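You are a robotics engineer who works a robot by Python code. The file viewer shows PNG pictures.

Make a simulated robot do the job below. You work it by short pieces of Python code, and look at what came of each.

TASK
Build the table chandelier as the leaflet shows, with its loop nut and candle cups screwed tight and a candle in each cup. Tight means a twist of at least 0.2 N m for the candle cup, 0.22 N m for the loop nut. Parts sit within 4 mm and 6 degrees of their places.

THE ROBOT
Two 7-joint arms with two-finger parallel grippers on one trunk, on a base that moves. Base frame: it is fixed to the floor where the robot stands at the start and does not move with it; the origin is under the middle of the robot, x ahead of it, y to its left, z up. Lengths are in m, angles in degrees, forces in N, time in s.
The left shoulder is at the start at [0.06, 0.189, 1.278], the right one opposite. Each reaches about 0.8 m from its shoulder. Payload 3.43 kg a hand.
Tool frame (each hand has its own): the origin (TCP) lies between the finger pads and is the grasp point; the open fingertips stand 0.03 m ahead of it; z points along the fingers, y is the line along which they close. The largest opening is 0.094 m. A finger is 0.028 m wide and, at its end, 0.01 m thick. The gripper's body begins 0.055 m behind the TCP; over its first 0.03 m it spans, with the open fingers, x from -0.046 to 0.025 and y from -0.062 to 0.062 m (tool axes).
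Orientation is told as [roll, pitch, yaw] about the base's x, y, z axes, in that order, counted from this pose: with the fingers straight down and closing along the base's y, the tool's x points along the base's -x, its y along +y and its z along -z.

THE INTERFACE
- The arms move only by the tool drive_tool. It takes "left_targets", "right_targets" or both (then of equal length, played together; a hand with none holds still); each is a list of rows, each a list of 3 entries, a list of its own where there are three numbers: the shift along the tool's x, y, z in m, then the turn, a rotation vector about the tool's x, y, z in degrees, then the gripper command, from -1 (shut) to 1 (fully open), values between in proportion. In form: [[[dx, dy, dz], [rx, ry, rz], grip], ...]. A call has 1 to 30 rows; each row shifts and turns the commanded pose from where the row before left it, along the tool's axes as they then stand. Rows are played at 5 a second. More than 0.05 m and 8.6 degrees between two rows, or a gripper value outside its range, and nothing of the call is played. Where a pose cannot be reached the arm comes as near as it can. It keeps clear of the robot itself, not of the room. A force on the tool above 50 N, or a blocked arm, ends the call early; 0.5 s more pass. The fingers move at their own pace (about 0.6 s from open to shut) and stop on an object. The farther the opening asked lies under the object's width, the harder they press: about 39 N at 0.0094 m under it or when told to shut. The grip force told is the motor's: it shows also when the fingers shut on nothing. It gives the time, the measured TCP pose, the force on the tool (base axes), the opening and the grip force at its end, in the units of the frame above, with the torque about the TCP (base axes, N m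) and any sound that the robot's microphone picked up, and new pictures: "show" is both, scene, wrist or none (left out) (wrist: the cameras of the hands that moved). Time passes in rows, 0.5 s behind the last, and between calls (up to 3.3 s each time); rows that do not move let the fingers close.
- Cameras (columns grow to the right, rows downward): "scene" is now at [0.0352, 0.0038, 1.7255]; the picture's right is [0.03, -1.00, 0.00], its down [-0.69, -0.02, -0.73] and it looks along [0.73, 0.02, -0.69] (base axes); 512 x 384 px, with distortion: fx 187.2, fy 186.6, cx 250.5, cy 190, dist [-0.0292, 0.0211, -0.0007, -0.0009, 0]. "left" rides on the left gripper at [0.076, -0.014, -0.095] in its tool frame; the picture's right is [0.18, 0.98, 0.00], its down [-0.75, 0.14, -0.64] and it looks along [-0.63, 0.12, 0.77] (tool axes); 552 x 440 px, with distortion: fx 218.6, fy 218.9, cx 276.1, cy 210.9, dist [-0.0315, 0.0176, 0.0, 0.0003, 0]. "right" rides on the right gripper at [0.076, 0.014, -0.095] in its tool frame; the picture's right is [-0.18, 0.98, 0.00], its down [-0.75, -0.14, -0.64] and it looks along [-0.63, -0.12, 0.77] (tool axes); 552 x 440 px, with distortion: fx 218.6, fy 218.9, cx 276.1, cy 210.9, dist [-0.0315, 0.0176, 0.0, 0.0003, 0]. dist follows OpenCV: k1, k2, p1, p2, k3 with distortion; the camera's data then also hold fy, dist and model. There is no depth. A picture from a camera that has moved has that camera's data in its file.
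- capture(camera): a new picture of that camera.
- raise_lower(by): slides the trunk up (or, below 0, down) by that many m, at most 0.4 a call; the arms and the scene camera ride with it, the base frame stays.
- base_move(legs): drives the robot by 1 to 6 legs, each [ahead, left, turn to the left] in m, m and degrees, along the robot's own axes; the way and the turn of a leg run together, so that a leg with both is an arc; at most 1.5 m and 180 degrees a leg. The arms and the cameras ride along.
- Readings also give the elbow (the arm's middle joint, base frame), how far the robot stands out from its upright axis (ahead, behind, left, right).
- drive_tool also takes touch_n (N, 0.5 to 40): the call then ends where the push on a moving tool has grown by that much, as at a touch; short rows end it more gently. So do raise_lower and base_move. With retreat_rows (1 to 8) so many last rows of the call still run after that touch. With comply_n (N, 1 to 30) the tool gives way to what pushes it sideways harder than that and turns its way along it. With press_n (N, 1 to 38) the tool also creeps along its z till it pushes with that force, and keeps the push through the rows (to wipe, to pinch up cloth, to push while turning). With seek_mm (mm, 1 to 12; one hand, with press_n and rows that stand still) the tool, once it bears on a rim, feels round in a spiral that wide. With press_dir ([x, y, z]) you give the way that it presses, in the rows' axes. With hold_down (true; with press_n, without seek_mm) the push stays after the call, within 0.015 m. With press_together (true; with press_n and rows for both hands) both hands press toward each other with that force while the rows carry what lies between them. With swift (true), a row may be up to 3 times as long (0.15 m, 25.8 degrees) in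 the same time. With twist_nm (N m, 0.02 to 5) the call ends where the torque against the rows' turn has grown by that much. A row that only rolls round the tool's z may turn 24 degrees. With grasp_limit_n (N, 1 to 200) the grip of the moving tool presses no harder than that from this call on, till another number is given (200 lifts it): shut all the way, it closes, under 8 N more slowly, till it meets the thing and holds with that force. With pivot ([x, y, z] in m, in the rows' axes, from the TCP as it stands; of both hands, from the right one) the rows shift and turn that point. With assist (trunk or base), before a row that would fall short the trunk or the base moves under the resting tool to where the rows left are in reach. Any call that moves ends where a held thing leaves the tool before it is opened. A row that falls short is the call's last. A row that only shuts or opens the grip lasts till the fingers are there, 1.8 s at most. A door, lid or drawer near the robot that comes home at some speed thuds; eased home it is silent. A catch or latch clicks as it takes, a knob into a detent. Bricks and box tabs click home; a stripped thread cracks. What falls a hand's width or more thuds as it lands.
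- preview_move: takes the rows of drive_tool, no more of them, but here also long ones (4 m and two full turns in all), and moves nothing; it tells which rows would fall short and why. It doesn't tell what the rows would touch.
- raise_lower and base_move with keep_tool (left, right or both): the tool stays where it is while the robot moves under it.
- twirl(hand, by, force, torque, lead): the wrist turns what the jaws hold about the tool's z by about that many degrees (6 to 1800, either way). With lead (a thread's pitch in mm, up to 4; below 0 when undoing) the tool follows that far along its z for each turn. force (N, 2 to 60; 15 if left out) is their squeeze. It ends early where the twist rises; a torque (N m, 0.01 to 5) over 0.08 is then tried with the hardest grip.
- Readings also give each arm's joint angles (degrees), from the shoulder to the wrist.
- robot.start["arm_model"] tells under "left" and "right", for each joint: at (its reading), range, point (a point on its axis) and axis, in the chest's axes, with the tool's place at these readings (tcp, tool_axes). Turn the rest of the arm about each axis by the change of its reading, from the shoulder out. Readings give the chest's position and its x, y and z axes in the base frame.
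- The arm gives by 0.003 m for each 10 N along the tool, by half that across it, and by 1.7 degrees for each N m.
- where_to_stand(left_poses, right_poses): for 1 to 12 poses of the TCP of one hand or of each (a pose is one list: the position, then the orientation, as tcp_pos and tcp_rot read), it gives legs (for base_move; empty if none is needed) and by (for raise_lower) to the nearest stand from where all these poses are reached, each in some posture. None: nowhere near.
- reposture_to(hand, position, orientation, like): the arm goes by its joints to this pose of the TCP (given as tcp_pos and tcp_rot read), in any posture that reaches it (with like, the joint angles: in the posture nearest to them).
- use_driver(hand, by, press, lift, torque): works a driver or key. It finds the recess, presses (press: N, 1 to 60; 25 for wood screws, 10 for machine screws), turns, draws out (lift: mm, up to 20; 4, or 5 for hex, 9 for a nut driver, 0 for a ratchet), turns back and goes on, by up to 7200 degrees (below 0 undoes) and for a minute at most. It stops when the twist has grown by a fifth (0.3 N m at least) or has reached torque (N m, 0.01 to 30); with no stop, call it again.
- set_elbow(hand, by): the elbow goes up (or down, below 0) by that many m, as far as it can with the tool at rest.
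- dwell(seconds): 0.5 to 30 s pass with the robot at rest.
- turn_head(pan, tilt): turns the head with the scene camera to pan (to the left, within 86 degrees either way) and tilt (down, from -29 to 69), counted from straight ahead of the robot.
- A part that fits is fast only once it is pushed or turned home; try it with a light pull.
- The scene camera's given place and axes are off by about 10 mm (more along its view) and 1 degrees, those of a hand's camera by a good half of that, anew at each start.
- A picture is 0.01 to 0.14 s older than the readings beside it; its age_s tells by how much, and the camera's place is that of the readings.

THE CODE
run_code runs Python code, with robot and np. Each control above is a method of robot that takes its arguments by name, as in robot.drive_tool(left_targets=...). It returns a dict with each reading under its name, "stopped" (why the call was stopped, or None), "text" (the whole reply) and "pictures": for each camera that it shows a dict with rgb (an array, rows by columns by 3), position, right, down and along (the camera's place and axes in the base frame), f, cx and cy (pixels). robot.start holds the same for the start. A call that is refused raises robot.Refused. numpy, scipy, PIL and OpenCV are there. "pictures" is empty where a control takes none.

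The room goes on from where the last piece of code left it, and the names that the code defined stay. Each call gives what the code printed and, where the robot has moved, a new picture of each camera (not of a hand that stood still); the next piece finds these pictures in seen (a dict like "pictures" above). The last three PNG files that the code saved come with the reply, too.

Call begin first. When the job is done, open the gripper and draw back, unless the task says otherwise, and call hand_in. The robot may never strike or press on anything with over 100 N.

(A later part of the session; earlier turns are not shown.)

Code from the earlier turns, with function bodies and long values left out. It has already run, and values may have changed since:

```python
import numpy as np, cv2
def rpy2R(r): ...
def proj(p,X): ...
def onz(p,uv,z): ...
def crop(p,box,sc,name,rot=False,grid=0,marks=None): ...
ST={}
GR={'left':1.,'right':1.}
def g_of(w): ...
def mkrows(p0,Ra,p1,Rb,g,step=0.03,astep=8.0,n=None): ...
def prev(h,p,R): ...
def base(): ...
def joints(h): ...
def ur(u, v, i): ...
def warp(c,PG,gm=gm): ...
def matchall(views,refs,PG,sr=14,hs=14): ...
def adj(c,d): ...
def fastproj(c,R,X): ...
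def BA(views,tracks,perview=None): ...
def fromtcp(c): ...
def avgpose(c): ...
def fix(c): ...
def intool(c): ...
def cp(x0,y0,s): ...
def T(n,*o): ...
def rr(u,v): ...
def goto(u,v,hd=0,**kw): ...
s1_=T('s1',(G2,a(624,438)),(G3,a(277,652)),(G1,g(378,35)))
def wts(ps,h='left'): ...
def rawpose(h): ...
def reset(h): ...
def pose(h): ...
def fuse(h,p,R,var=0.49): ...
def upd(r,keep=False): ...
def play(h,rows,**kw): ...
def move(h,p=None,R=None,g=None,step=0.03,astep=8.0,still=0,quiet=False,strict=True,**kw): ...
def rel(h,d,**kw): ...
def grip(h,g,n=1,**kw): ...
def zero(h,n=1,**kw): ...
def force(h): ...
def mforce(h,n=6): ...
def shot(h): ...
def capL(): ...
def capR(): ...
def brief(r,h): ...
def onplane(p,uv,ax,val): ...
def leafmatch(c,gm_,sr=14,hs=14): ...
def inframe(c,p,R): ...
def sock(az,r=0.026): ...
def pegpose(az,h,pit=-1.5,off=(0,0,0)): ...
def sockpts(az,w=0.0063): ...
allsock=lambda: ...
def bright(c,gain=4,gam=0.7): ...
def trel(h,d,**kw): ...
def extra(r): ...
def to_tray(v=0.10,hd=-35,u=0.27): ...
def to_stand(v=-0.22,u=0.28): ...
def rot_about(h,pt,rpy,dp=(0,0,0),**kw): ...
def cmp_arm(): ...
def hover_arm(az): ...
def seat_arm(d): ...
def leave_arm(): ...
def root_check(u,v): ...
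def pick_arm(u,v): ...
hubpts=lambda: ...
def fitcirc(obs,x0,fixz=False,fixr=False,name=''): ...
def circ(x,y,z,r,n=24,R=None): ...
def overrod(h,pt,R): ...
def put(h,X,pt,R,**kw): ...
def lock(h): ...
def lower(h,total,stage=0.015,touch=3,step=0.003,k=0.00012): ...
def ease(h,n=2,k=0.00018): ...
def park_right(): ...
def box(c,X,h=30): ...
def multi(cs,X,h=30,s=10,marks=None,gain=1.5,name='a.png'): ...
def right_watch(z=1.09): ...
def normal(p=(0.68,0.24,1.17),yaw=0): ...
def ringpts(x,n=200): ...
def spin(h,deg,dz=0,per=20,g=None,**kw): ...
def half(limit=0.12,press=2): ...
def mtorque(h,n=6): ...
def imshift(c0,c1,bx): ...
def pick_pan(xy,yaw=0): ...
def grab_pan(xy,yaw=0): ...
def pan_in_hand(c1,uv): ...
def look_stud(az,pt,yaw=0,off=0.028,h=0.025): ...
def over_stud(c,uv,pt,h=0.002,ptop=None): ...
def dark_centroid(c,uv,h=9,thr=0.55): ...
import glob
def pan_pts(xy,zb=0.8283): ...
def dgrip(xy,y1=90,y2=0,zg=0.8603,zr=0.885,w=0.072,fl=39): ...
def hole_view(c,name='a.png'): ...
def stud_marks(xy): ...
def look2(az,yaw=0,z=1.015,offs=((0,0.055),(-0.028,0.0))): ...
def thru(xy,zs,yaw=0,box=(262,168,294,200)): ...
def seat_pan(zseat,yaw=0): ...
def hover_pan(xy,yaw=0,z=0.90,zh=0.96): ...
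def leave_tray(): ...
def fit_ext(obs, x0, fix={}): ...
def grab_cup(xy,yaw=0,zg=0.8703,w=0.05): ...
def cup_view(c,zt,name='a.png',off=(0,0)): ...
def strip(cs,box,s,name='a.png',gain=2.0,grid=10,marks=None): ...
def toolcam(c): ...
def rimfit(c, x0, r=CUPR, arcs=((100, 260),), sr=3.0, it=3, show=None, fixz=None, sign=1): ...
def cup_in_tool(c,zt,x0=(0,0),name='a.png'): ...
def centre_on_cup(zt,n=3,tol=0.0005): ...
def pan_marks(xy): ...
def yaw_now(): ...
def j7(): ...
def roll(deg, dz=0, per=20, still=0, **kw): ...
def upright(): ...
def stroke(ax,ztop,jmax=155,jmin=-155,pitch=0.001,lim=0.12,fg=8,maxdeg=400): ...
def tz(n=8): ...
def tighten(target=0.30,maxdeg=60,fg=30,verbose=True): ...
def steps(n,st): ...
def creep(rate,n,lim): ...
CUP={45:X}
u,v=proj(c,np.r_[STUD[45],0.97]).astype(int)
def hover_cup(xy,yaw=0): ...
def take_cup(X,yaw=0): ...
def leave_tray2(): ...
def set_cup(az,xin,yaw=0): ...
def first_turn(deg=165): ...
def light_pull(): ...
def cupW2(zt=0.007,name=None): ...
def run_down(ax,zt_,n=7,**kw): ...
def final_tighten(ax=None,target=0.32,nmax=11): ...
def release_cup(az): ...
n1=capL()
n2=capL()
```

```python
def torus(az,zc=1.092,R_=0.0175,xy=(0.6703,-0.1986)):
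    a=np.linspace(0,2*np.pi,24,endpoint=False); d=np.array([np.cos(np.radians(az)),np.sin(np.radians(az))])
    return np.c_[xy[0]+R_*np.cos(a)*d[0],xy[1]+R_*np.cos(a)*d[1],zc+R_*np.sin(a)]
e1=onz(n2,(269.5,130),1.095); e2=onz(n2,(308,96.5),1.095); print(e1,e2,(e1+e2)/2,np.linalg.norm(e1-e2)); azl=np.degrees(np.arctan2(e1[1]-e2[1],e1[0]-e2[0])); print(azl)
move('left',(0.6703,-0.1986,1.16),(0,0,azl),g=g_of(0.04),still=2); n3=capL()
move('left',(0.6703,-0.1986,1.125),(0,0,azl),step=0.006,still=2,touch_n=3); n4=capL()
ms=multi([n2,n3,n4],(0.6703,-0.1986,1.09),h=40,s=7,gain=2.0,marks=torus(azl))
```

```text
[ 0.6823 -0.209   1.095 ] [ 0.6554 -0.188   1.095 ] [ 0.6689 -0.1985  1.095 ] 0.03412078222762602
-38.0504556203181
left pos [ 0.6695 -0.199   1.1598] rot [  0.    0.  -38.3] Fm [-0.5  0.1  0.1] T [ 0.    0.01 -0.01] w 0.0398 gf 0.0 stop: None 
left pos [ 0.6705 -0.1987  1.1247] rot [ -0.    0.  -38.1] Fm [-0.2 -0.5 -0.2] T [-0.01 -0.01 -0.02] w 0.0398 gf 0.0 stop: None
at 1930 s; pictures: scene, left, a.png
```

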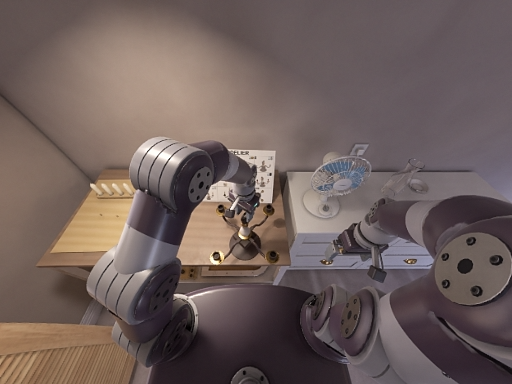

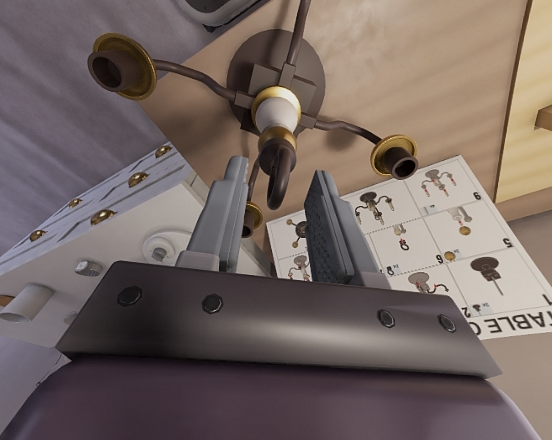

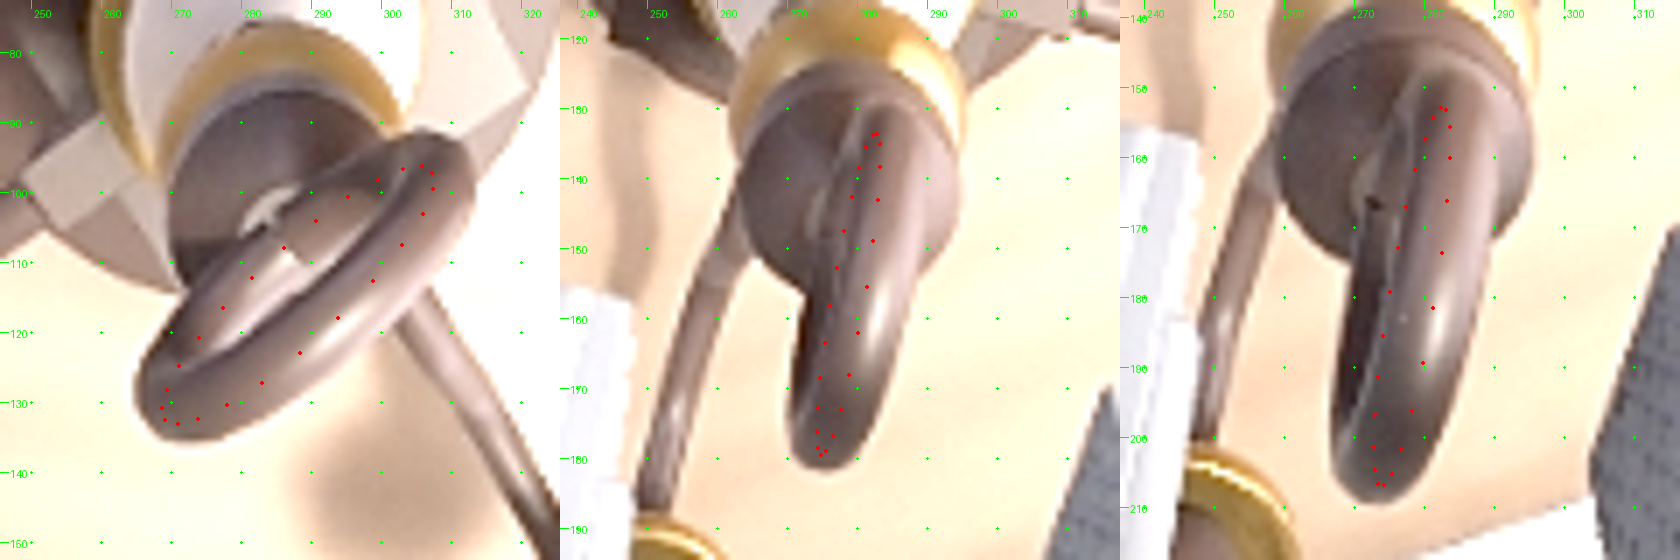

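```python
r=move('left',(0.6700,-0.1984,1.112),(0,0,azl),step=0.003,still=2,touch_n=3); assert not r['stopped']
grip('left',g_of(0.018)); grip('left',-1,grasp_limit_n=6); 
f=mforce('left'); print(f.round(1),mtorque('left').round(2))
rel('left',np.r_[np.clip(f[:2],-5,5)*0.00018,0],still=2,quiet=True)
grip('left',-1,n=2,grasp_limit_n=200); print(mforce('left').round(1),mtorque('left').round(2),j7())
nA=capL()
```

```text
left pos [ 0.6697 -0.1986  1.1119] rot [ -0.   0. -38.] Fm [-0.  -0.5 -0.1] T [-0.01 -0.05  0.  ] w 0.0398 gf 0.0 stop: None 
left pos [ 0.6697 -0.199   1.1117] rot [ -0.   0. -38.] Fm [-0.4  0.   0. ] T [ 0.02  0.   -0.01] w 0.0179 gf 0.0 stop: None 
left pos [ 0.6697 -0.1989  1.1116] rot [ -0.    0.  -37.9] Fm [0.8 1.7 0.4] T [ 0.01 -0.    0.08] w 0.0079 gf 7.8 stop: None 
[1.3 4.1 2.2] [-0.01  0.    0.07]
left pos [ 0.6699 -0.1981  1.1116] rot [ -0.    0.  -37.9] Fm [0.7 2.3 1.8] T [-0.03  0.03  0.08] w 0.0079 gf 6.8 stop: None 
[0.9 2.1 2.2] [-0.01  0.01  0.07] -10.5
at 1940 s; pictures: scene, left
```

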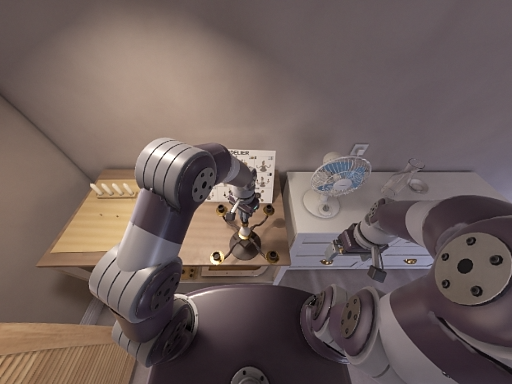

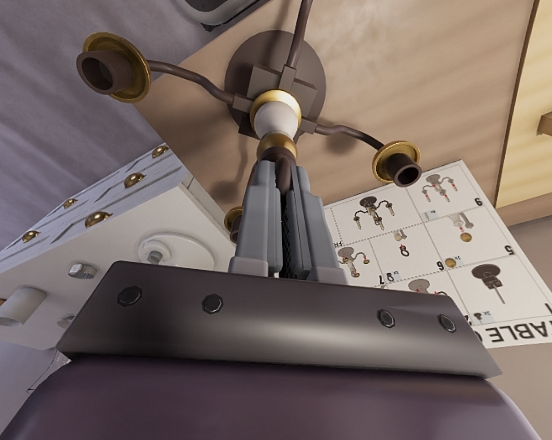

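```python
print(ST['left_finger_force'],ST['left_grip_width'])
if ST['left_finger_force']<20:
    grip('left',g_of(0.013)); grip('left',-1,grasp_limit_n=20); zero('left',3); print(ST['left_finger_force'],ST['left_grip_width'])
print(mforce('left').round(1),mtorque('left').round(2))
log=[]; tot=0
while tot<6:
    roll(0.4); tot+=0.4; t=tz(5); log.append((round(tot,1),j7(),round(float(t),2)))
    if t>0.30: break
print(log,mforce('left').round(1),extra(ST) if 0 else '')
```

```text
7.1 0.0079
left pos [ 0.6699 -0.1982  1.1112] rot [ -0.    0.1 -37.8] Fm [0.4 1.  1.1] T [ 0.01 -0.01 -0.02] w 0.013 gf 0.0 stop: None 
left pos [ 0.6699 -0.198   1.1112] rot [ -0.    0.1 -37.8] Fm [0.6 1.1 0.2] T [-0.06 -0.12  0.08] w 0.0079 gf 30.1 stop: None 
30.0 0.0079
[ 0.1  1.9 -0.1] [-0.01  0.    0.07]
[(0.4, -11.0, 0.09), (0.8, -11.6, 0.09), (1.2, -11.8, 0.09), (1.6, -12.2, 0.09), (2.0, -12.6, 0.09), (2.4, -13.2, 0.08), (2.8, -13.5, 0.07), (3.2, -13.9, 0.07), (3.6, -14.4, 0.25), (4.0, -14.8, 0.39)] [-2.1 -0.8  0.2]
at 1966 s; pictures: scene, left
```

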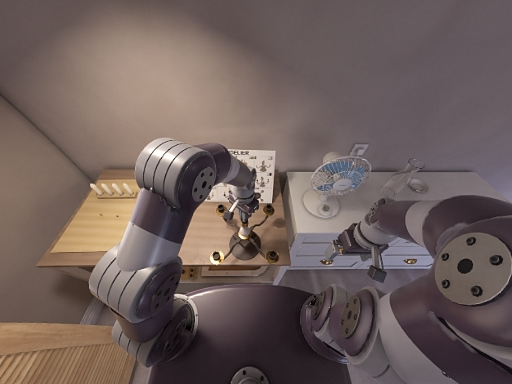

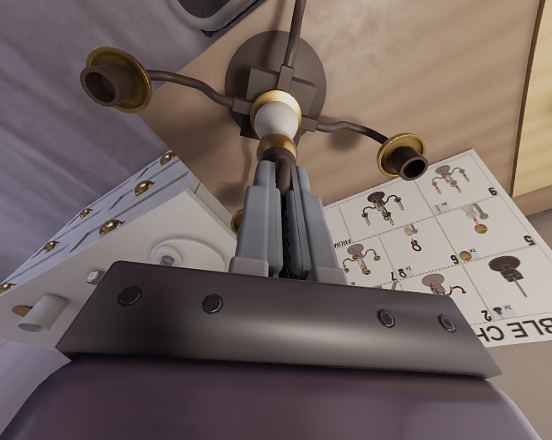

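```python
nB=capL(); print('w',ST['left_grip_width'],ST['left_finger_force'])
log=[]; tot=0
while tot<10:
    roll(-0.5); tot+=0.5; t=tz(5); log.append((round(tot,1),j7(),round(float(t),2),ST['left_grip_width']))
    if t<-0.26: break
for l in log: print(l)
print(mforce('left').round(1)); nC=capL()
strip([nA,nB,nC],(240,85,320,205),7,gain=2.0)
```

```text
w 0.0079 30.0
(0.5, -14.4, 0.16, 0.0079)
(1.0, -14.1, 0.05, 0.0079)
(1.5, -13.6, -0.03, 0.0079)
(2.0, -13.1, -0.05, 0.0079)
(2.5, -12.7, -0.05, 0.0079)
(3.0, -11.9, -0.06, 0.0079)
(3.5, -11.5, -0.05, 0.0079)
(4.0, -11.1, -0.05, 0.0079)
(4.5, -10.5, -0.04, 0.0079)
(5.0, -9.8, -0.07, 0.0079)
(5.5, -9.3, -0.05, 0.0079)
(6.0, -8.9, -0.06, 0.0079)
(6.5, -8.5, -0.05, 0.0079)
(7.0, -8.2, -0.05, 0.0079)
(7.5, -7.5, -0.09, 0.0079)
(8.0, -7.0, -0.06, 0.0079)
(8.5, -6.6, -0.04, 0.0079)
(9.0, -6.2, -0.06, 0.0079)
(9.5, -5.3, -0.05, 0.0079)
(10.0, -5.0, -0.06, 0.0079)
[-2.  -0.7  1.6]
at 2005 s; pictures: scene, left, a.png
```

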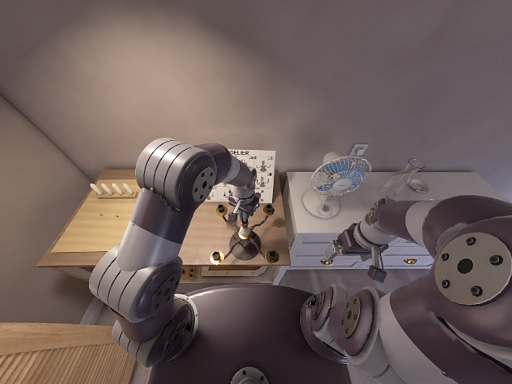

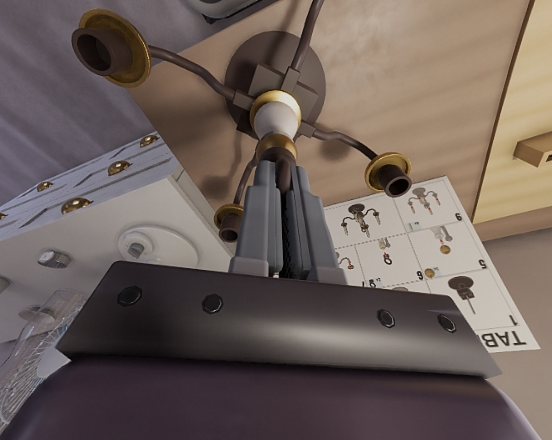

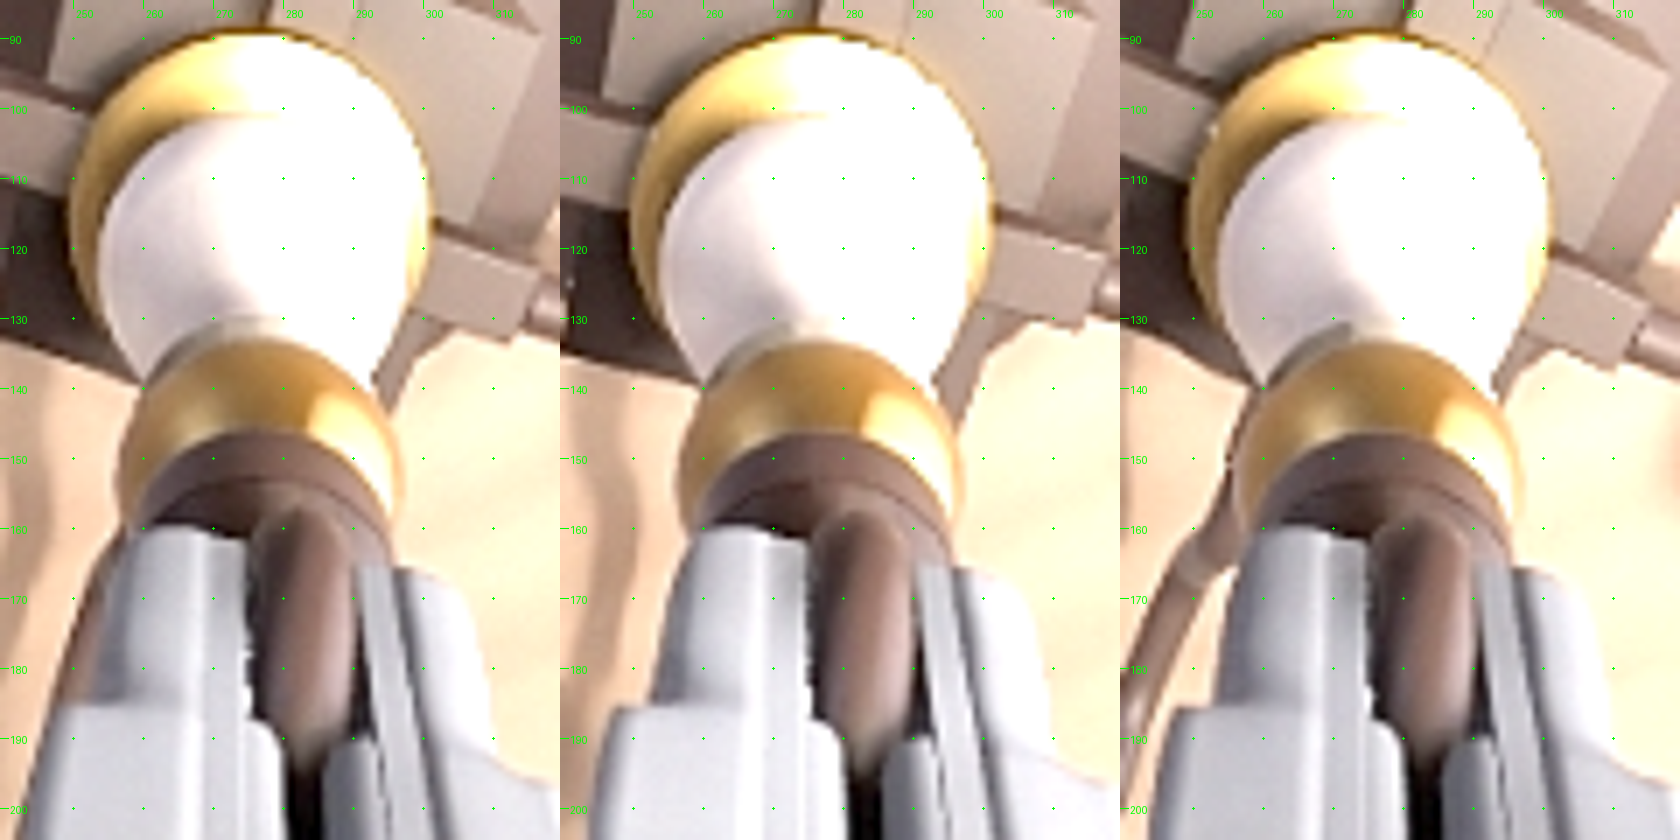

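```python
roll(7.5,per=1.5); log=[]
for i in range(8):
    roll(0.4); t=tz(4); log.append((j7(),round(float(t),2)))
    if t>0.15: break
print(log)
grip('left',g_of(0.014)); grip('left',g_of(0.04))
p=pose('left')[0]; move('left',(p[0],p[1],1.17),upright(),step=0.01,quiet=True)
move('left',(0.66,0.05,1.17),(0,0,0),quiet=True)
import dis; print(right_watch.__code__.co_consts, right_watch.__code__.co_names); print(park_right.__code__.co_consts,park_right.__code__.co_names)
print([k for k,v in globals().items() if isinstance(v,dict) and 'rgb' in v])
print(sorted(glob.glob('*.png')))
```

```text
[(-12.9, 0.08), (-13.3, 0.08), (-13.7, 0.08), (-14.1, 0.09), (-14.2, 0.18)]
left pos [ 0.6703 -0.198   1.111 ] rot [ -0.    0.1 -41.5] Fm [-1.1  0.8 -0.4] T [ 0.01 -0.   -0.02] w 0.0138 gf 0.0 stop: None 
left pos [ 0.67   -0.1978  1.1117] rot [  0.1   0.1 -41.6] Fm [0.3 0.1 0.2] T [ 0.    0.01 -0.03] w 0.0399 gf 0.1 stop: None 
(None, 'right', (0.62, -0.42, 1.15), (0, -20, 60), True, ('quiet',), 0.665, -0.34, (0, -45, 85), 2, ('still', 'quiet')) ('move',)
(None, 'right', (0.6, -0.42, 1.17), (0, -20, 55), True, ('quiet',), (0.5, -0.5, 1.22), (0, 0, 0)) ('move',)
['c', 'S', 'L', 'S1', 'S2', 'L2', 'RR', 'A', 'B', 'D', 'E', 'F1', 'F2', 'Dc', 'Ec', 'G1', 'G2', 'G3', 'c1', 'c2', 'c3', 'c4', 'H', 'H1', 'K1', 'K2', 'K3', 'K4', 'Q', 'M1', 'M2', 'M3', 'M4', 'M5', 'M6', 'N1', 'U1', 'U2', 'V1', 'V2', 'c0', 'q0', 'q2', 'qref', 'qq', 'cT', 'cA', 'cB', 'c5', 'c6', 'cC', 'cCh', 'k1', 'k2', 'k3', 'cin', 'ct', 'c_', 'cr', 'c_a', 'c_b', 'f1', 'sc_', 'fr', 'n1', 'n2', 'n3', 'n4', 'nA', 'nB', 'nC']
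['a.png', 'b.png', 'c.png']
at 2021 s; pictures: scene, left
```

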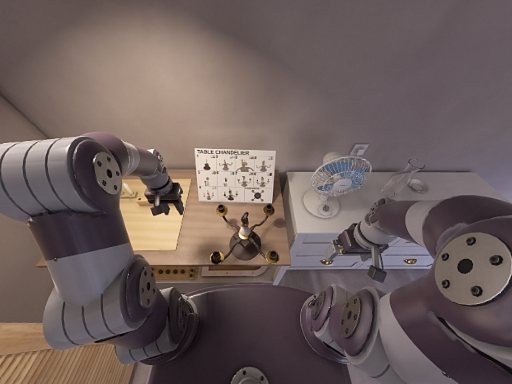

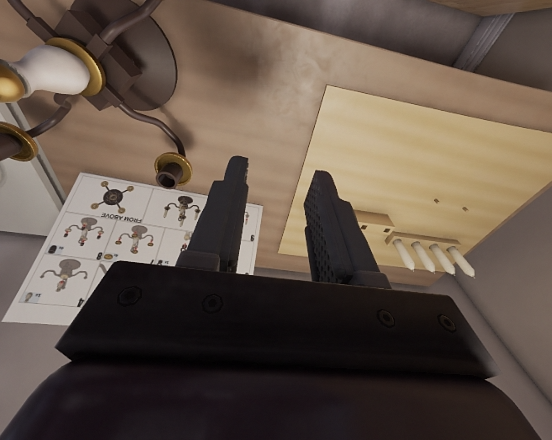

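```python
SCv=np.array([0.6703,-0.1986])
def side_pose(yaw,z,d=0.065,pit=-60):
    dirv=np.array([np.cos(np.radians(yaw)),np.sin(np.radians(yaw))]); return np.r_[SCv-d*dirv,z],rpy2R((0,pit,yaw))
for yaw in(-90,-70,-50,-30,0):
    for pit in(-60,-48):
        p,R=side_pose(yaw,1.07,pit=pit)
        r=robot.preview_move(left_targets=mkrows(*pose('left'),p,R,GR['left'],n=10)); print(yaw,pit,r['text'][:230])
```

```text
-90 -60 left hand would fall short: row 9, 10 (row 9: joint 6 at its end (1 is at the shoulder); short by 0.008 m and 4.0 degrees; another posture of the arm reaches the last pose; with assist the robot looks for a place from which the ro
-90 -48 every row is in reach
-70 -60 left hand would fall short: row 10 (row 10: joint 6, 7 at its end (1 is at the shoulder); short by 0.009 m and 6.0 degrees; another posture of the arm reaches the last pose; with assist the robot looks for a place from which the r
-70 -48 every row is in reach
-50 -60 every row is in reach
-50 -48 every row is in reach
-30 -60 left hand would fall short: row 9, 10 (row 9: joint 2, 7 at its end (1 is at the shoulder); short by 0.025 m and 7.0 degrees; the last pose is in reach with the trunk moved by -0.05 m; with assist the robot looks for a place from 
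-30 -48 left hand would fall short: row 9, 10 (row 9: joint 2, 5, 7 at its end (1 is at the shoulder); short by 0.01 m and 2.0 degrees; another posture of the arm reaches the last pose; with assist the robot looks for a place from which t
0 -60 left hand would fall short: row 5, 10 (row 5: joint 2 at its end (1 is at the shoulder); short by 0.015 m and 4.0 degrees; the last pose is in reach with the trunk moved by -0.05 m; with assist the robot looks for a place from whi
0 -48 every row is in reach
at 2021 s; pictures: scene
```

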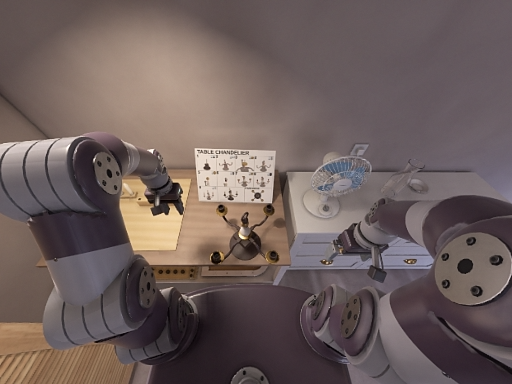

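```python
p,R=side_pose(-90,1.12,d=0.16,pit=-48); move('left',p,R,g=1.0,quiet=True)
p,R=side_pose(-90,1.048,d=0.07,pit=-48); move('left',p,R,step=0.012,still=2,touch_n=4); s1_=capL(); joints('left')
def zmarks(zs,r=0.03): return np.array([[SCv[0]+s*r,SCv[1],z] for z in zs for s in(-1,1)])
u,v=proj(s1_,np.r_[SCv,1.05]).astype(int); print(u,v,s1_['position'])
crop(bright(s1_,1.5,0.8),(u-55,max(v-130,0),u+55,v+55),7,'a.png',grid=0,rot=True,marks=proj(s1_,zmarks(np.arange(0.94,1.12,0.01))))
```

```text
left pos [ 0.6665 -0.0253  1.1236] rot [ -5.7 -42.9 -76.4] F [-0.4 -0.5 -1. ] T [ 0.02 -0.05 -0.01] w 0.0936 gf 0.2 stop: None {'left hand out of reach, approached as far as the arm can': 'row 12 (row 12: joint 6 at its end (1 is at the shoulder); short by 0.003 m and 4.0 degrees)'}
Traceback (most recent call last):
  File "code222", line 1, in <module>
    p,R=side_pose(-90,1.12,d=0.16,pit=-48); move('left',p,R,g=1.0,quiet=True)
                                            ~~~~^^^^^^^^^^^^^^^^^^^^^^^^^^^^^
Short: None
at 2025 s; pictures: scene, left
```

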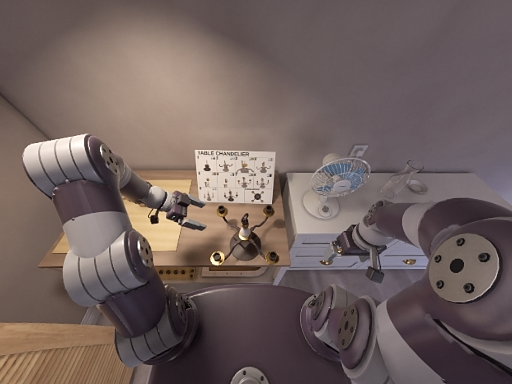

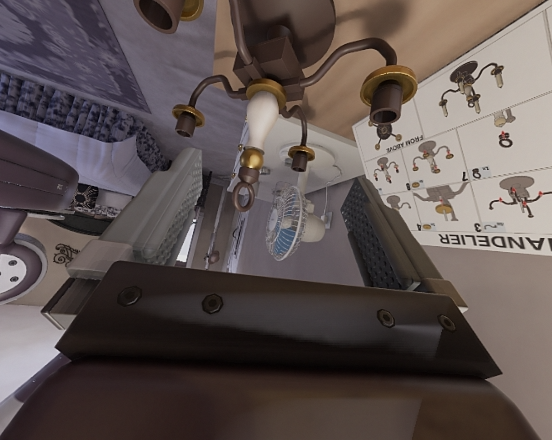

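```python
p,R=side_pose(-85,1.05,d=0.075,pit=-46)
r=prev('left',p,R)
if 'every row' in r['text']:
    move('left',p,R,step=0.012,astep=3,still=2,touch_n=4); s1_=capL(); joints('left')
    def zmarks(zs,r=0.03): return np.array([[SCv[0]+s*r,SCv[1],z] for z in zs for s in(-1,1)])
    u,v=proj(s1_,np.r_[SCv,1.05]).astype(int); print(u,v,s1_['position'])
    crop(bright(s1_,1.5,0.8),(u-55,max(v-130,0),u+55,v+55),6,'a.png',grid=0,rot=True,marks=proj(s1_,zmarks(np.arange(0.94,1.12,0.01))))
```

```text
every row is in reach
left pos [ 0.6642 -0.1224  1.049 ] rot [  0.1 -45.9 -85. ] Fm [ 0.3  0.1 -0.5] T [ 0.03 -0.02  0.01] w 0.0936 gf 0.1 stop: None 
[9.3, 33.3, 24.9, 111.8, 77.1, 47.3, -166.7] elbow [0.573 0.013 1.451] chest z 1.2663
264 218 [ 0.6368 -0.0095  1.0573]
at 2030 s; pictures: scene, left, a.png
```

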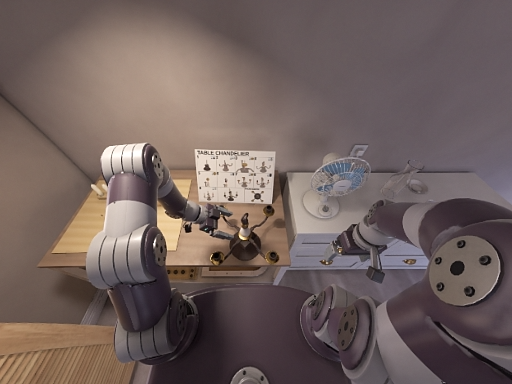

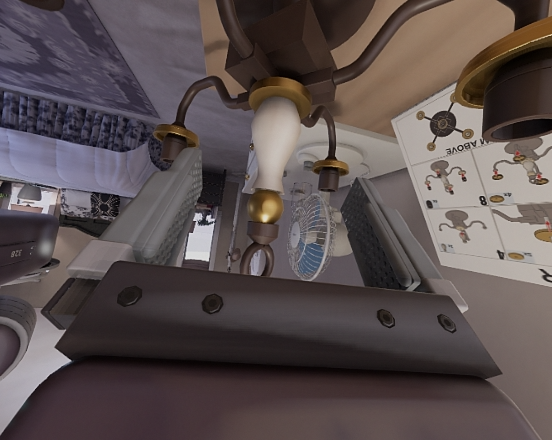

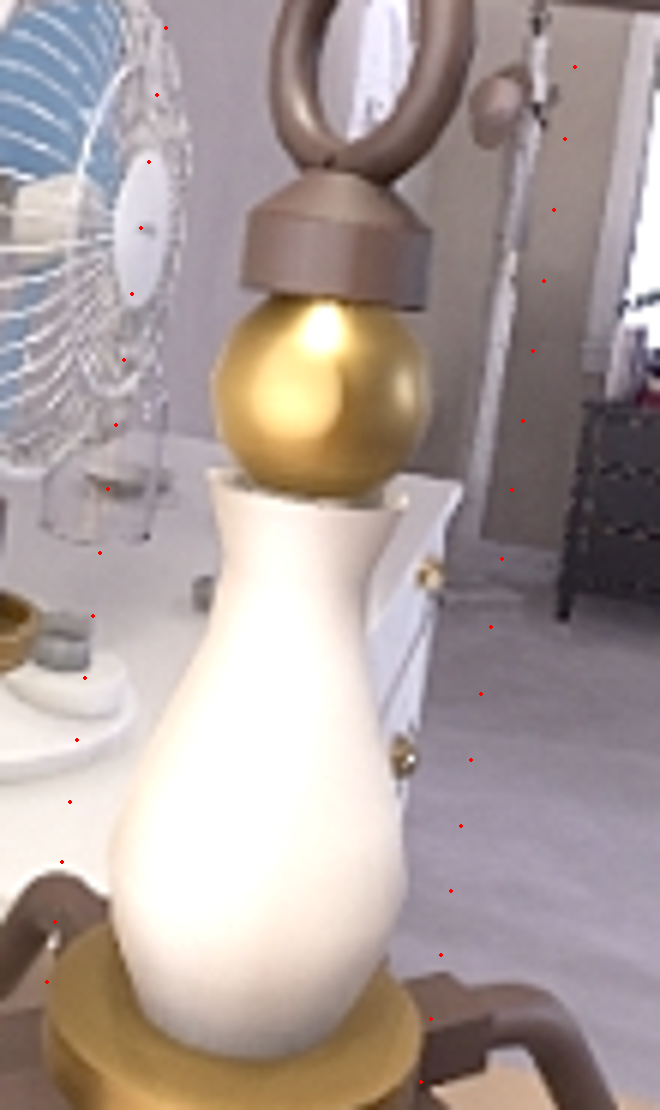

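```python
u,v=proj(s1_,np.r_[SCv,1.04]).astype(int)
crop(s1_,(u-26,v-30,u+26,v+36),16,'a.png',grid=0,rot=True,marks=proj(s1_,zmarks(np.arange(1.02,1.071,0.005),0.018)))
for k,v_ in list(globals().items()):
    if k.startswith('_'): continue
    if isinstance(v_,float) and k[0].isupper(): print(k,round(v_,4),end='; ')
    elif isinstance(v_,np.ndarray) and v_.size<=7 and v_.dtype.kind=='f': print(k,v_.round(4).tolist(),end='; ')
```

```text
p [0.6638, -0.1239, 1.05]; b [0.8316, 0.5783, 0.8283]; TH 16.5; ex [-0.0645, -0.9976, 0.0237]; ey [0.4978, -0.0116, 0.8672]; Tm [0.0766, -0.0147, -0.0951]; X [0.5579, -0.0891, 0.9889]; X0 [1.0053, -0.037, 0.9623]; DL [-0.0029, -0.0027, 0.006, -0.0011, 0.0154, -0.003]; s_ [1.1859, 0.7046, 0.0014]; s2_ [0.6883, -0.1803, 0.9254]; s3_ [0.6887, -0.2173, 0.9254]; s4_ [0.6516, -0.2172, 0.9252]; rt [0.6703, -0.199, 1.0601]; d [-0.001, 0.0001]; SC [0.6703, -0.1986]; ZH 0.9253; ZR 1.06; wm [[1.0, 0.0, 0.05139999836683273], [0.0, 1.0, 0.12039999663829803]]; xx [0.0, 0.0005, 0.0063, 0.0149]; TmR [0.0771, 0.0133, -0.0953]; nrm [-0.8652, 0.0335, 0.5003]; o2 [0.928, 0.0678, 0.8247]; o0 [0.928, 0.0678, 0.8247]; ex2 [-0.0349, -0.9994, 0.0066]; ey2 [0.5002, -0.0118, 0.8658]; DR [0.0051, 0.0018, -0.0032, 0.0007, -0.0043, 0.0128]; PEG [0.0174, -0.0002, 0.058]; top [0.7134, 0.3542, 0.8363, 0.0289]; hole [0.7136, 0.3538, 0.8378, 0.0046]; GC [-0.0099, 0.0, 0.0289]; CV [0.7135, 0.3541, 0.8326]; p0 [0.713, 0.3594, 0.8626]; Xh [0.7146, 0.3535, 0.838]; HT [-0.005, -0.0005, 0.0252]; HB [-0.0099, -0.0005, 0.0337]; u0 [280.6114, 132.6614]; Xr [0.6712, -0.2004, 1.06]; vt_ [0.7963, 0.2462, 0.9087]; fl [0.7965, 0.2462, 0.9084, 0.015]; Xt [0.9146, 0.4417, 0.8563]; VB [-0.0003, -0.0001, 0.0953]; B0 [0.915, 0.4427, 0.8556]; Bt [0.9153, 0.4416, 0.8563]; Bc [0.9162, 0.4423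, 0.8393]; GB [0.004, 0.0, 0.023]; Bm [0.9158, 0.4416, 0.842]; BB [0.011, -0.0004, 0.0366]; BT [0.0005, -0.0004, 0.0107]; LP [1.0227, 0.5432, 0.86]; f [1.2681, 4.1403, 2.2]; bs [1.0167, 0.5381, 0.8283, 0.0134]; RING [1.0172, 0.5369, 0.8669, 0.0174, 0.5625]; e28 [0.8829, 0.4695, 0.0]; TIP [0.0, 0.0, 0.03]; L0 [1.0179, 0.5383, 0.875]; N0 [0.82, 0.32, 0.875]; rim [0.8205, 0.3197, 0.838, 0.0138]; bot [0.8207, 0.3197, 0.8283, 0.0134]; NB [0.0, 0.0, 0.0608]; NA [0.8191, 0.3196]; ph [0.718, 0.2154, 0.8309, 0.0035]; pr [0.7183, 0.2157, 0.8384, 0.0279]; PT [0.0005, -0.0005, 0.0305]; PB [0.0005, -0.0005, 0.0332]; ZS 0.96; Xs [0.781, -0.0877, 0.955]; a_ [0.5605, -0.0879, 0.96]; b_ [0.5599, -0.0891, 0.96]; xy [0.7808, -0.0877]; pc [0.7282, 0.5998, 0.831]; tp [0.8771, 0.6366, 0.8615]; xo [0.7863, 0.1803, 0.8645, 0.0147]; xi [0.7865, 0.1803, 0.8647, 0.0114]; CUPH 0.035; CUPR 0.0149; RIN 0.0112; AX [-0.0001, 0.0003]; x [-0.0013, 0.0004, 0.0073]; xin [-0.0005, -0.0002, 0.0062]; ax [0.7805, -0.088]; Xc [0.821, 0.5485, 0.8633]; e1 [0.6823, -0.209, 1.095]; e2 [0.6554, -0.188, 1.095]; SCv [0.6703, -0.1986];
at 2030 s; pictures: a.png
```

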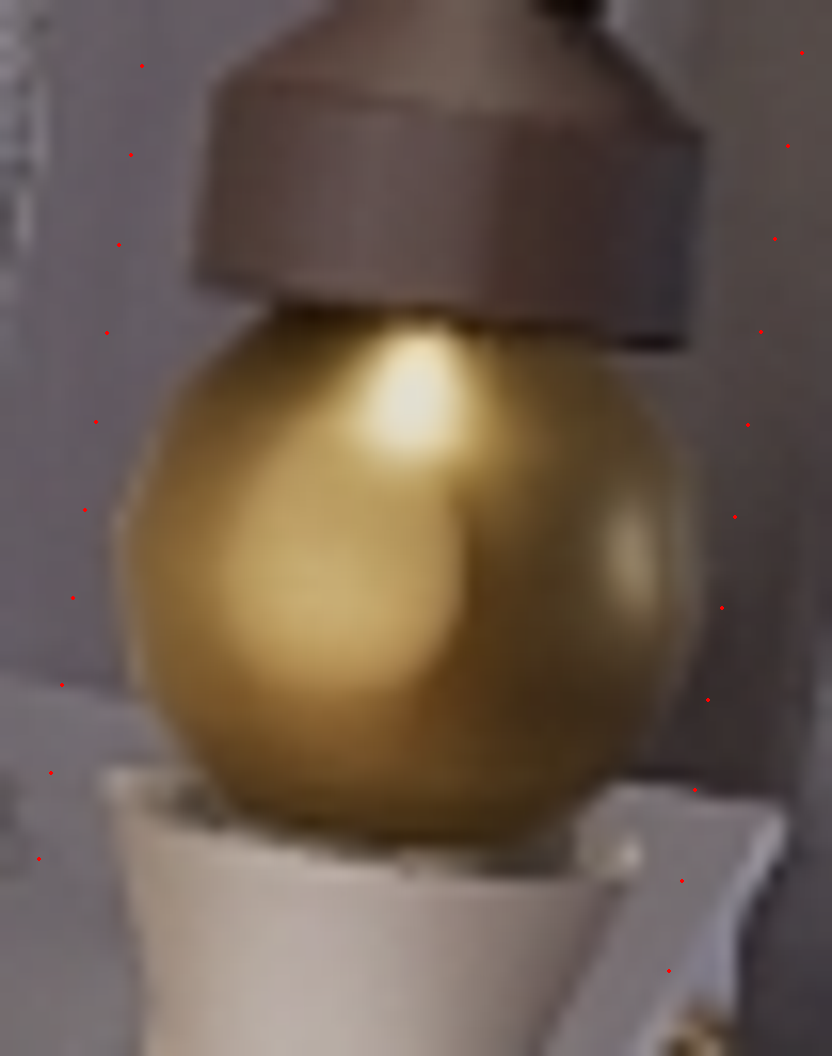

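```python
p,R=side_pose(-88,1.03,d=0.09,pit=-46); move('left',p,R,g=g_of(0.06),step=0.012,astep=3,quiet=True,touch_n=4)
p,R=side_pose(-88,0.935,d=0.085,pit=-46)
r=prev('left',p,R)
if 'every row' in r['text']:
    move('left',p,R,step=0.008,astep=3,still=2,touch_n=3); s2c=capL(); joints('left')
    u,v=proj(s2c,np.r_[SCv,0.935]).astype(int); print(u,v,s2c['position'])
    crop(bright(s2c,2.0,0.8),(u-62,v-45,u+62,v+35),10,'a.png',grid=0,rot=True,marks=proj(s2c,zmarks(np.arange(0.915,0.951,0.005),0.04)))
```

```text
every row is in reach
left pos [ 0.6686 -0.1169  0.9376] rot [ -0.2 -46.  -87.6] Fm [ 0.1  0.3 -0.5] T [ 0.   -0.03  0.01] w 0.0592 gf 0.1 stop: None 
[10.2, 47.0, 39.4, 88.5, 77.5, 46.9, -173.1] elbow [0.604 0.019 1.345] chest z 1.2644
263 214 [ 0.647  -0.0018  0.9455]
at 2036 s; pictures: scene, left, a.png
```

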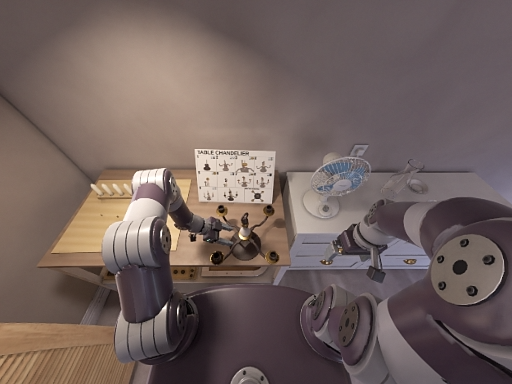

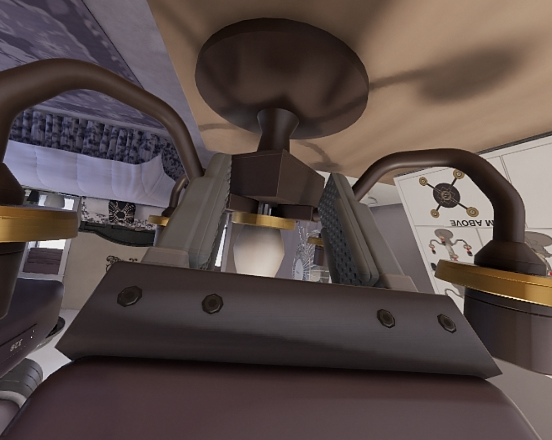

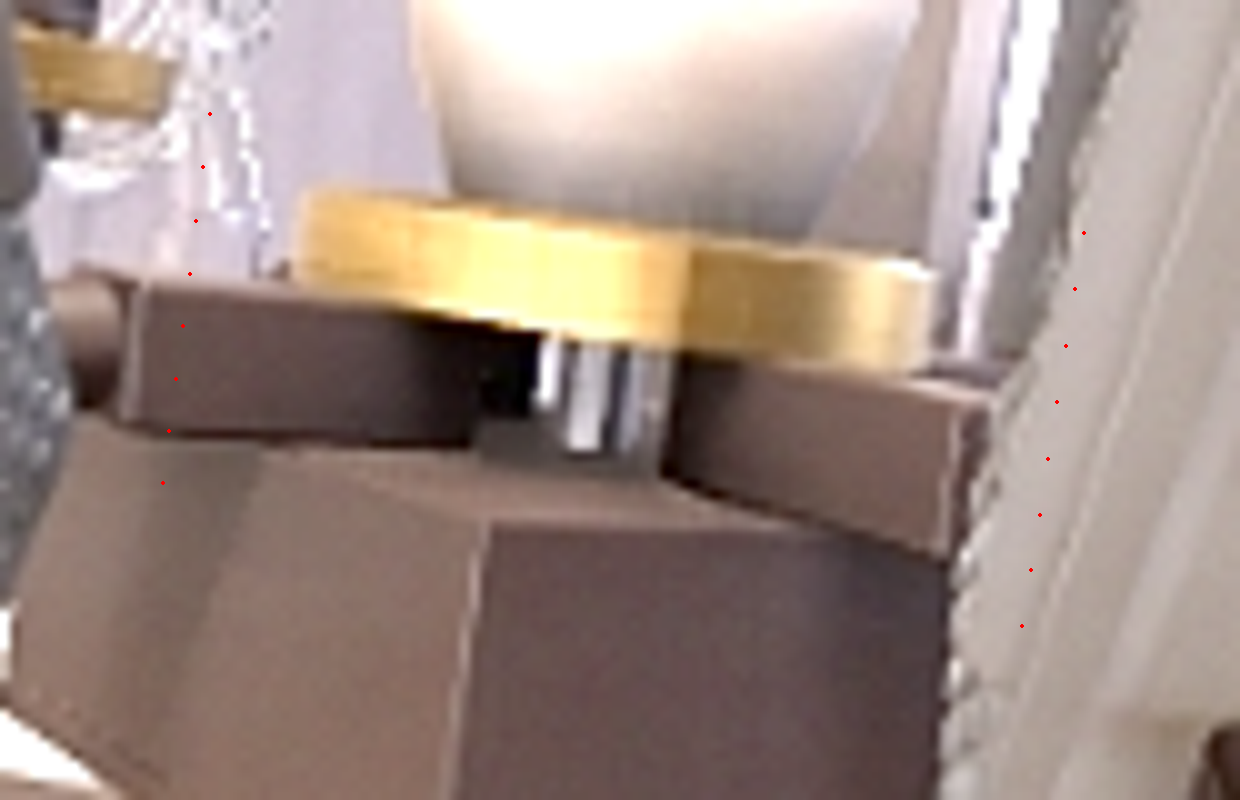

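```python
p,R=side_pose(-88,1.04,d=0.095,pit=-46); move('left',p,R,step=0.012,astep=3,quiet=True,touch_n=4)
move('left',(0.665,-0.06,1.10),(0,-25,-60),step=0.015,astep=5,quiet=True)
move('left',(0.665,-0.06,1.17),(0,0,-41.5),step=0.02,astep=5); joints('left')
AZL=-41.4
def grab_loop(az):
    move('left',(0.6702,-0.1982,1.16),(0,0,az),g=g_of(0.036),quiet=True)
    r=move('left',(0.6702,-0.1982,1.112),(0,0,az),step=0.004,still=2,touch_n=3); assert not r['stopped']
    grip('left',g_of(0.016)); grip('left',-1,grasp_limit_n=20); zero('left',2)
    for i in range(2):
        f=mforce('left'); print(f.round(1))
        if np.linalg.norm(f)<1.5: break
        rel('left',np.clip(f,-5,5)*0.0002,still=2,quiet=True)
    print(mforce('left').round(1),mtorque('left').round(2),j7(),ST['left_finger_force'])
grab_loop(AZL)
```

```text
left pos [ 0.6645 -0.0594  1.1697] rot [  0.2  -0.3 -41.4] F [ 0.1  0.7 -0.4] T [-0.01  0.01  0.02] w 0.0592 gf 0.1 stop: None 
[-5.2, 16.7, 0.8, 121.4, 0.1, 40.7, -35.9] elbow [ 0.457 -0.038  1.558] chest z 1.2641
left pos [ 0.6746 -0.202   1.1123] rot [ -0.3   0.  -41.7] Fm [ 0.5 -0.3 -0.5] T [-0.    0.02  0.  ] w 0.0354 gf 0.1 stop: None 
left pos [ 0.6747 -0.2018  1.1115] rot [ -0.1  -0.1 -41.5] Fm [ 0.  -0.1  0.1] T [0. 0. 0.] w 0.0164 gf 0.0 stop: None 
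left pos [ 0.6743 -0.2014  1.1112] rot [ -0.1  -0.  -41.5] Fm [-0.2 -0.8  0.1] T [-0.1  -0.05  0.1 ] w 0.0077 gf 29.7 stop: None 
[-0.2 -3.4 -0. ]
[-0.2 -3.4  0. ]
[-0.7 -1.3  0. ] [ 0.01 -0.06  0.1 ] -13.9 30.1
at 2059 s; pictures: scene, left
```

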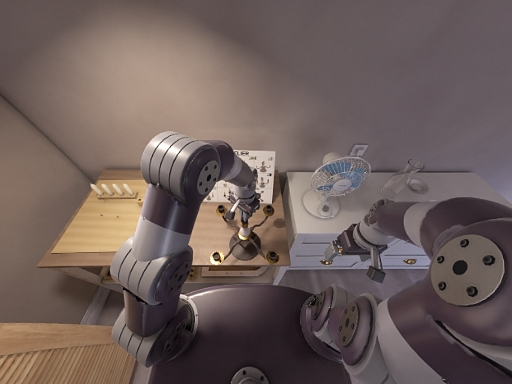

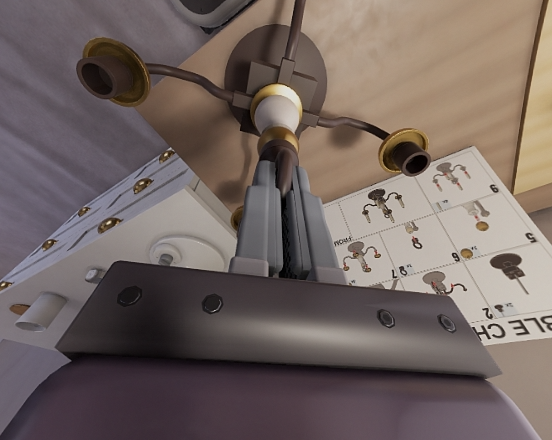

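```python
def regrab_loop(az,z=1.112):
    grip('left',g_of(0.016))
    for i in range(2):
        move('left',(0.6702,-0.1984,z),(0,0,az),step=0.003,still=3,quiet=True); capL()
    print(pose('left')[0].round(4),rawpose('left')[0].round(4))
    grip('left',-1,grasp_limit_n=20); zero('left',2)
    for i in range(2):
        f=mforce('left')
        if np.linalg.norm(f)<1.5: break
        rel('left',np.clip(f,-5,5)*0.0002,still=2,quiet=True)
    print(mforce('left').round(1),mtorque('left').round(2),j7(),ST['left_finger_force'])
regrab_loop(-41.0)
c=capL(); crop(bright(c,2,0.8),(240,85,320,205),6,'a.png',grid=10)
```

```text
left pos [ 0.674  -0.2026  1.1114] rot [ -0.    0.  -41.4] Fm [ 0.1 -0.1 -0.6] T [ 0.   -0.03  0.04] w 0.0159 gf 0.1 stop: None 
[ 0.6702 -0.1981  1.112 ] [ 0.6694 -0.1983  1.1112]
left pos [ 0.6701 -0.1981  1.1122] rot [  0.1  -0.  -41. ] Fm [-0.7 -0.5 -0. ] T [-0.05 -0.   -0.03] w 0.0078 gf 31.2 stop: None 
[ 0.1 -0.7 -0. ] [-0.04 -0.01 -0.04] -13.8 31.8
at 2071 s; pictures: scene, left, a.png
```

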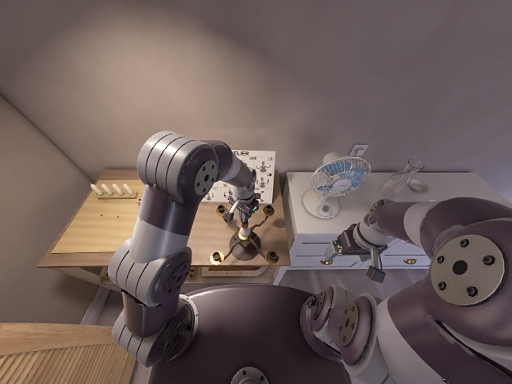

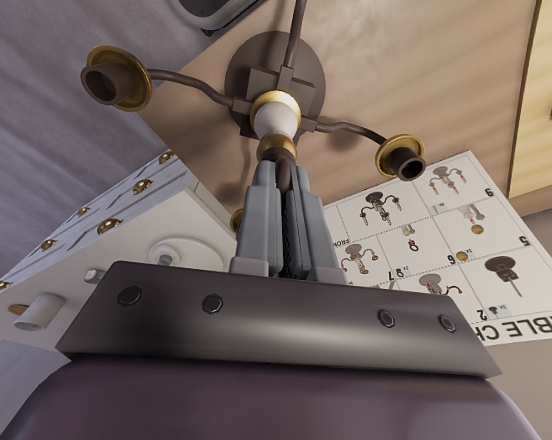

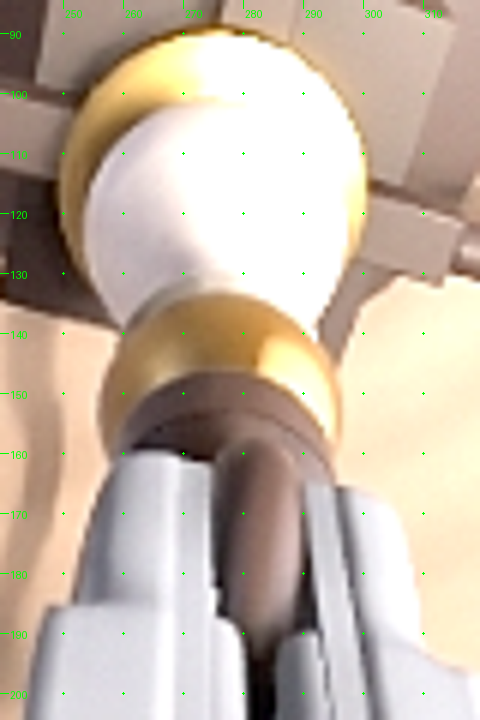

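```python
def fric():
    roll(-3,per=1.5); a=tz(10); roll(2.5,per=1.25); b=tz(10); return round(float(a),3),round(float(b),3),round(float(b-a)/2,3)
J0=-14.2
for d in(5,15,30,40,40,30):
    roll(-d,dz=-0.00125*d/360,per=8); print(round(j7()-J0),fric(),force('left').round(1))
```

```text
5 (-0.043, 0.085, 0.064) [ 0.3  2.1 -1. ]
21 (-0.041, 0.069, 0.055) [-2.1 -0.2  0.6]
51 (-0.054, 0.052, 0.053) [-1.4 -3.1 -0.9]
91 (-0.074, 0.039, 0.057) [ 0.7 -8.   1.1]
132 (-0.035, 0.053, 0.044) [ 2.5 -8.  -0.1]
162 (-0.047, 0.045, 0.046) [ 5.6 -4.6 -0.5]
at 2121 s; pictures: scene, left
```

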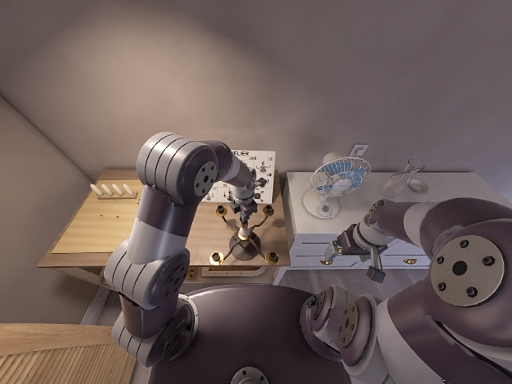

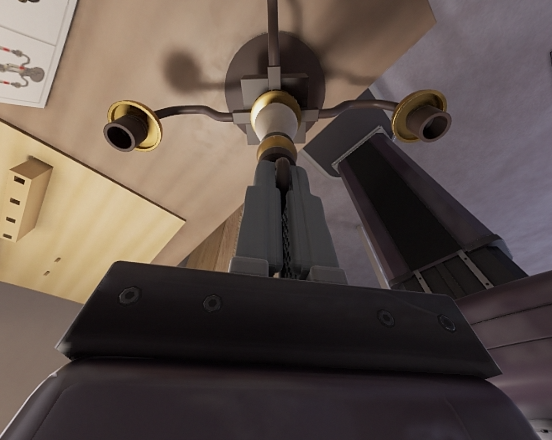

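```python
def ease3(n=3,k=0.00022,tol=1.5):
    for i in range(n):
        f=mforce('left',4)
        if np.linalg.norm(f[:2])<tol: break
        rel('left',np.r_[np.clip(f[:2],-5,5)*k,0],still=1,quiet=True)
    return f
print(ease3().round(1))
for d in(36,36,36,36):
    roll(d,dz=0.00125*d/360,per=8,twist_nm=0.15); f=ease3(2); print(round(j7()-J0),f.round(1),pose('left')[0].round(4),ST['stopped'])
```

```text
[ 0.9 -2.1  3.3]
128 [ 0.  -1.1 -0.9] [ 0.6706 -0.201   1.1126] None
92 [-2.1  1.3  0.2] [ 0.6691 -0.2001  1.1131] None
55 [-1.9  1.8 -0.2] [ 0.6691 -0.1984  1.1135] None
19 [ 0.1  4.1 -0. ] [ 0.6692 -0.1969  1.1132] None
at 2143 s; pictures: scene, left
```

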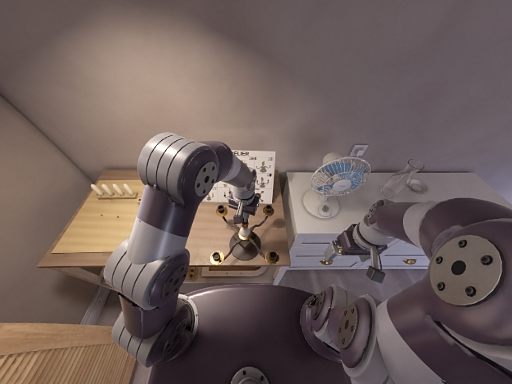

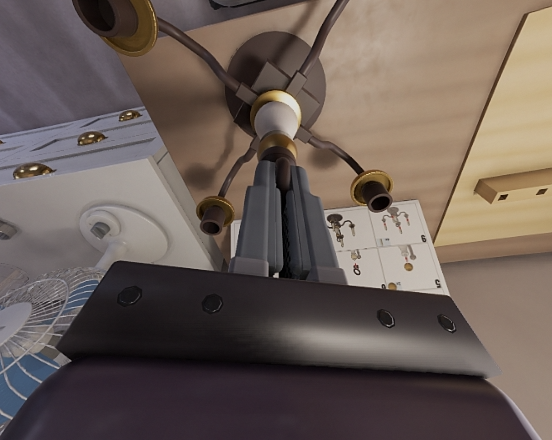

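```python
print(ease3(3).round(1),fric())
for i in range(5):
    rel('left',(0,0,-0.0012),step=0.0006,still=2,quiet=True); f=mforce('left',4); print(f.round(1),end=' ')
    if f[2]>11: break
print(ease3(2).round(1),fric(),round(j7()-J0,1))
roll(j7()-J0-3,per=2); log=[]
for i in range(24):
    roll(0.5); t=tz(4); log.append((round(j7()-J0,1),round(float(t),2)))
    if t>0.22: break
print(log,mforce('left').round(1))
```

```text
[ 0.3 -0.7  0.3] (-0.051, 0.015, 0.033)
[-0.5 -5.1  3.4] [-2.3 -2.9  3.4] [-2.  -2.8  5.8] [-1.9 -2.  12.8] [-2.  -0.  10.7] (-0.053, 0.063, 0.058) 20.3
[(2.4, 0.08), (1.9, 0.14), (1.4, 0.11), (1.0, 0.12), (0.7, 0.08), (-0.1, 0.09), (-0.2, 0.19), (-0.6, 0.37)] [ 2.1  2.9 10.8]
at 2188 s; pictures: scene, left
```

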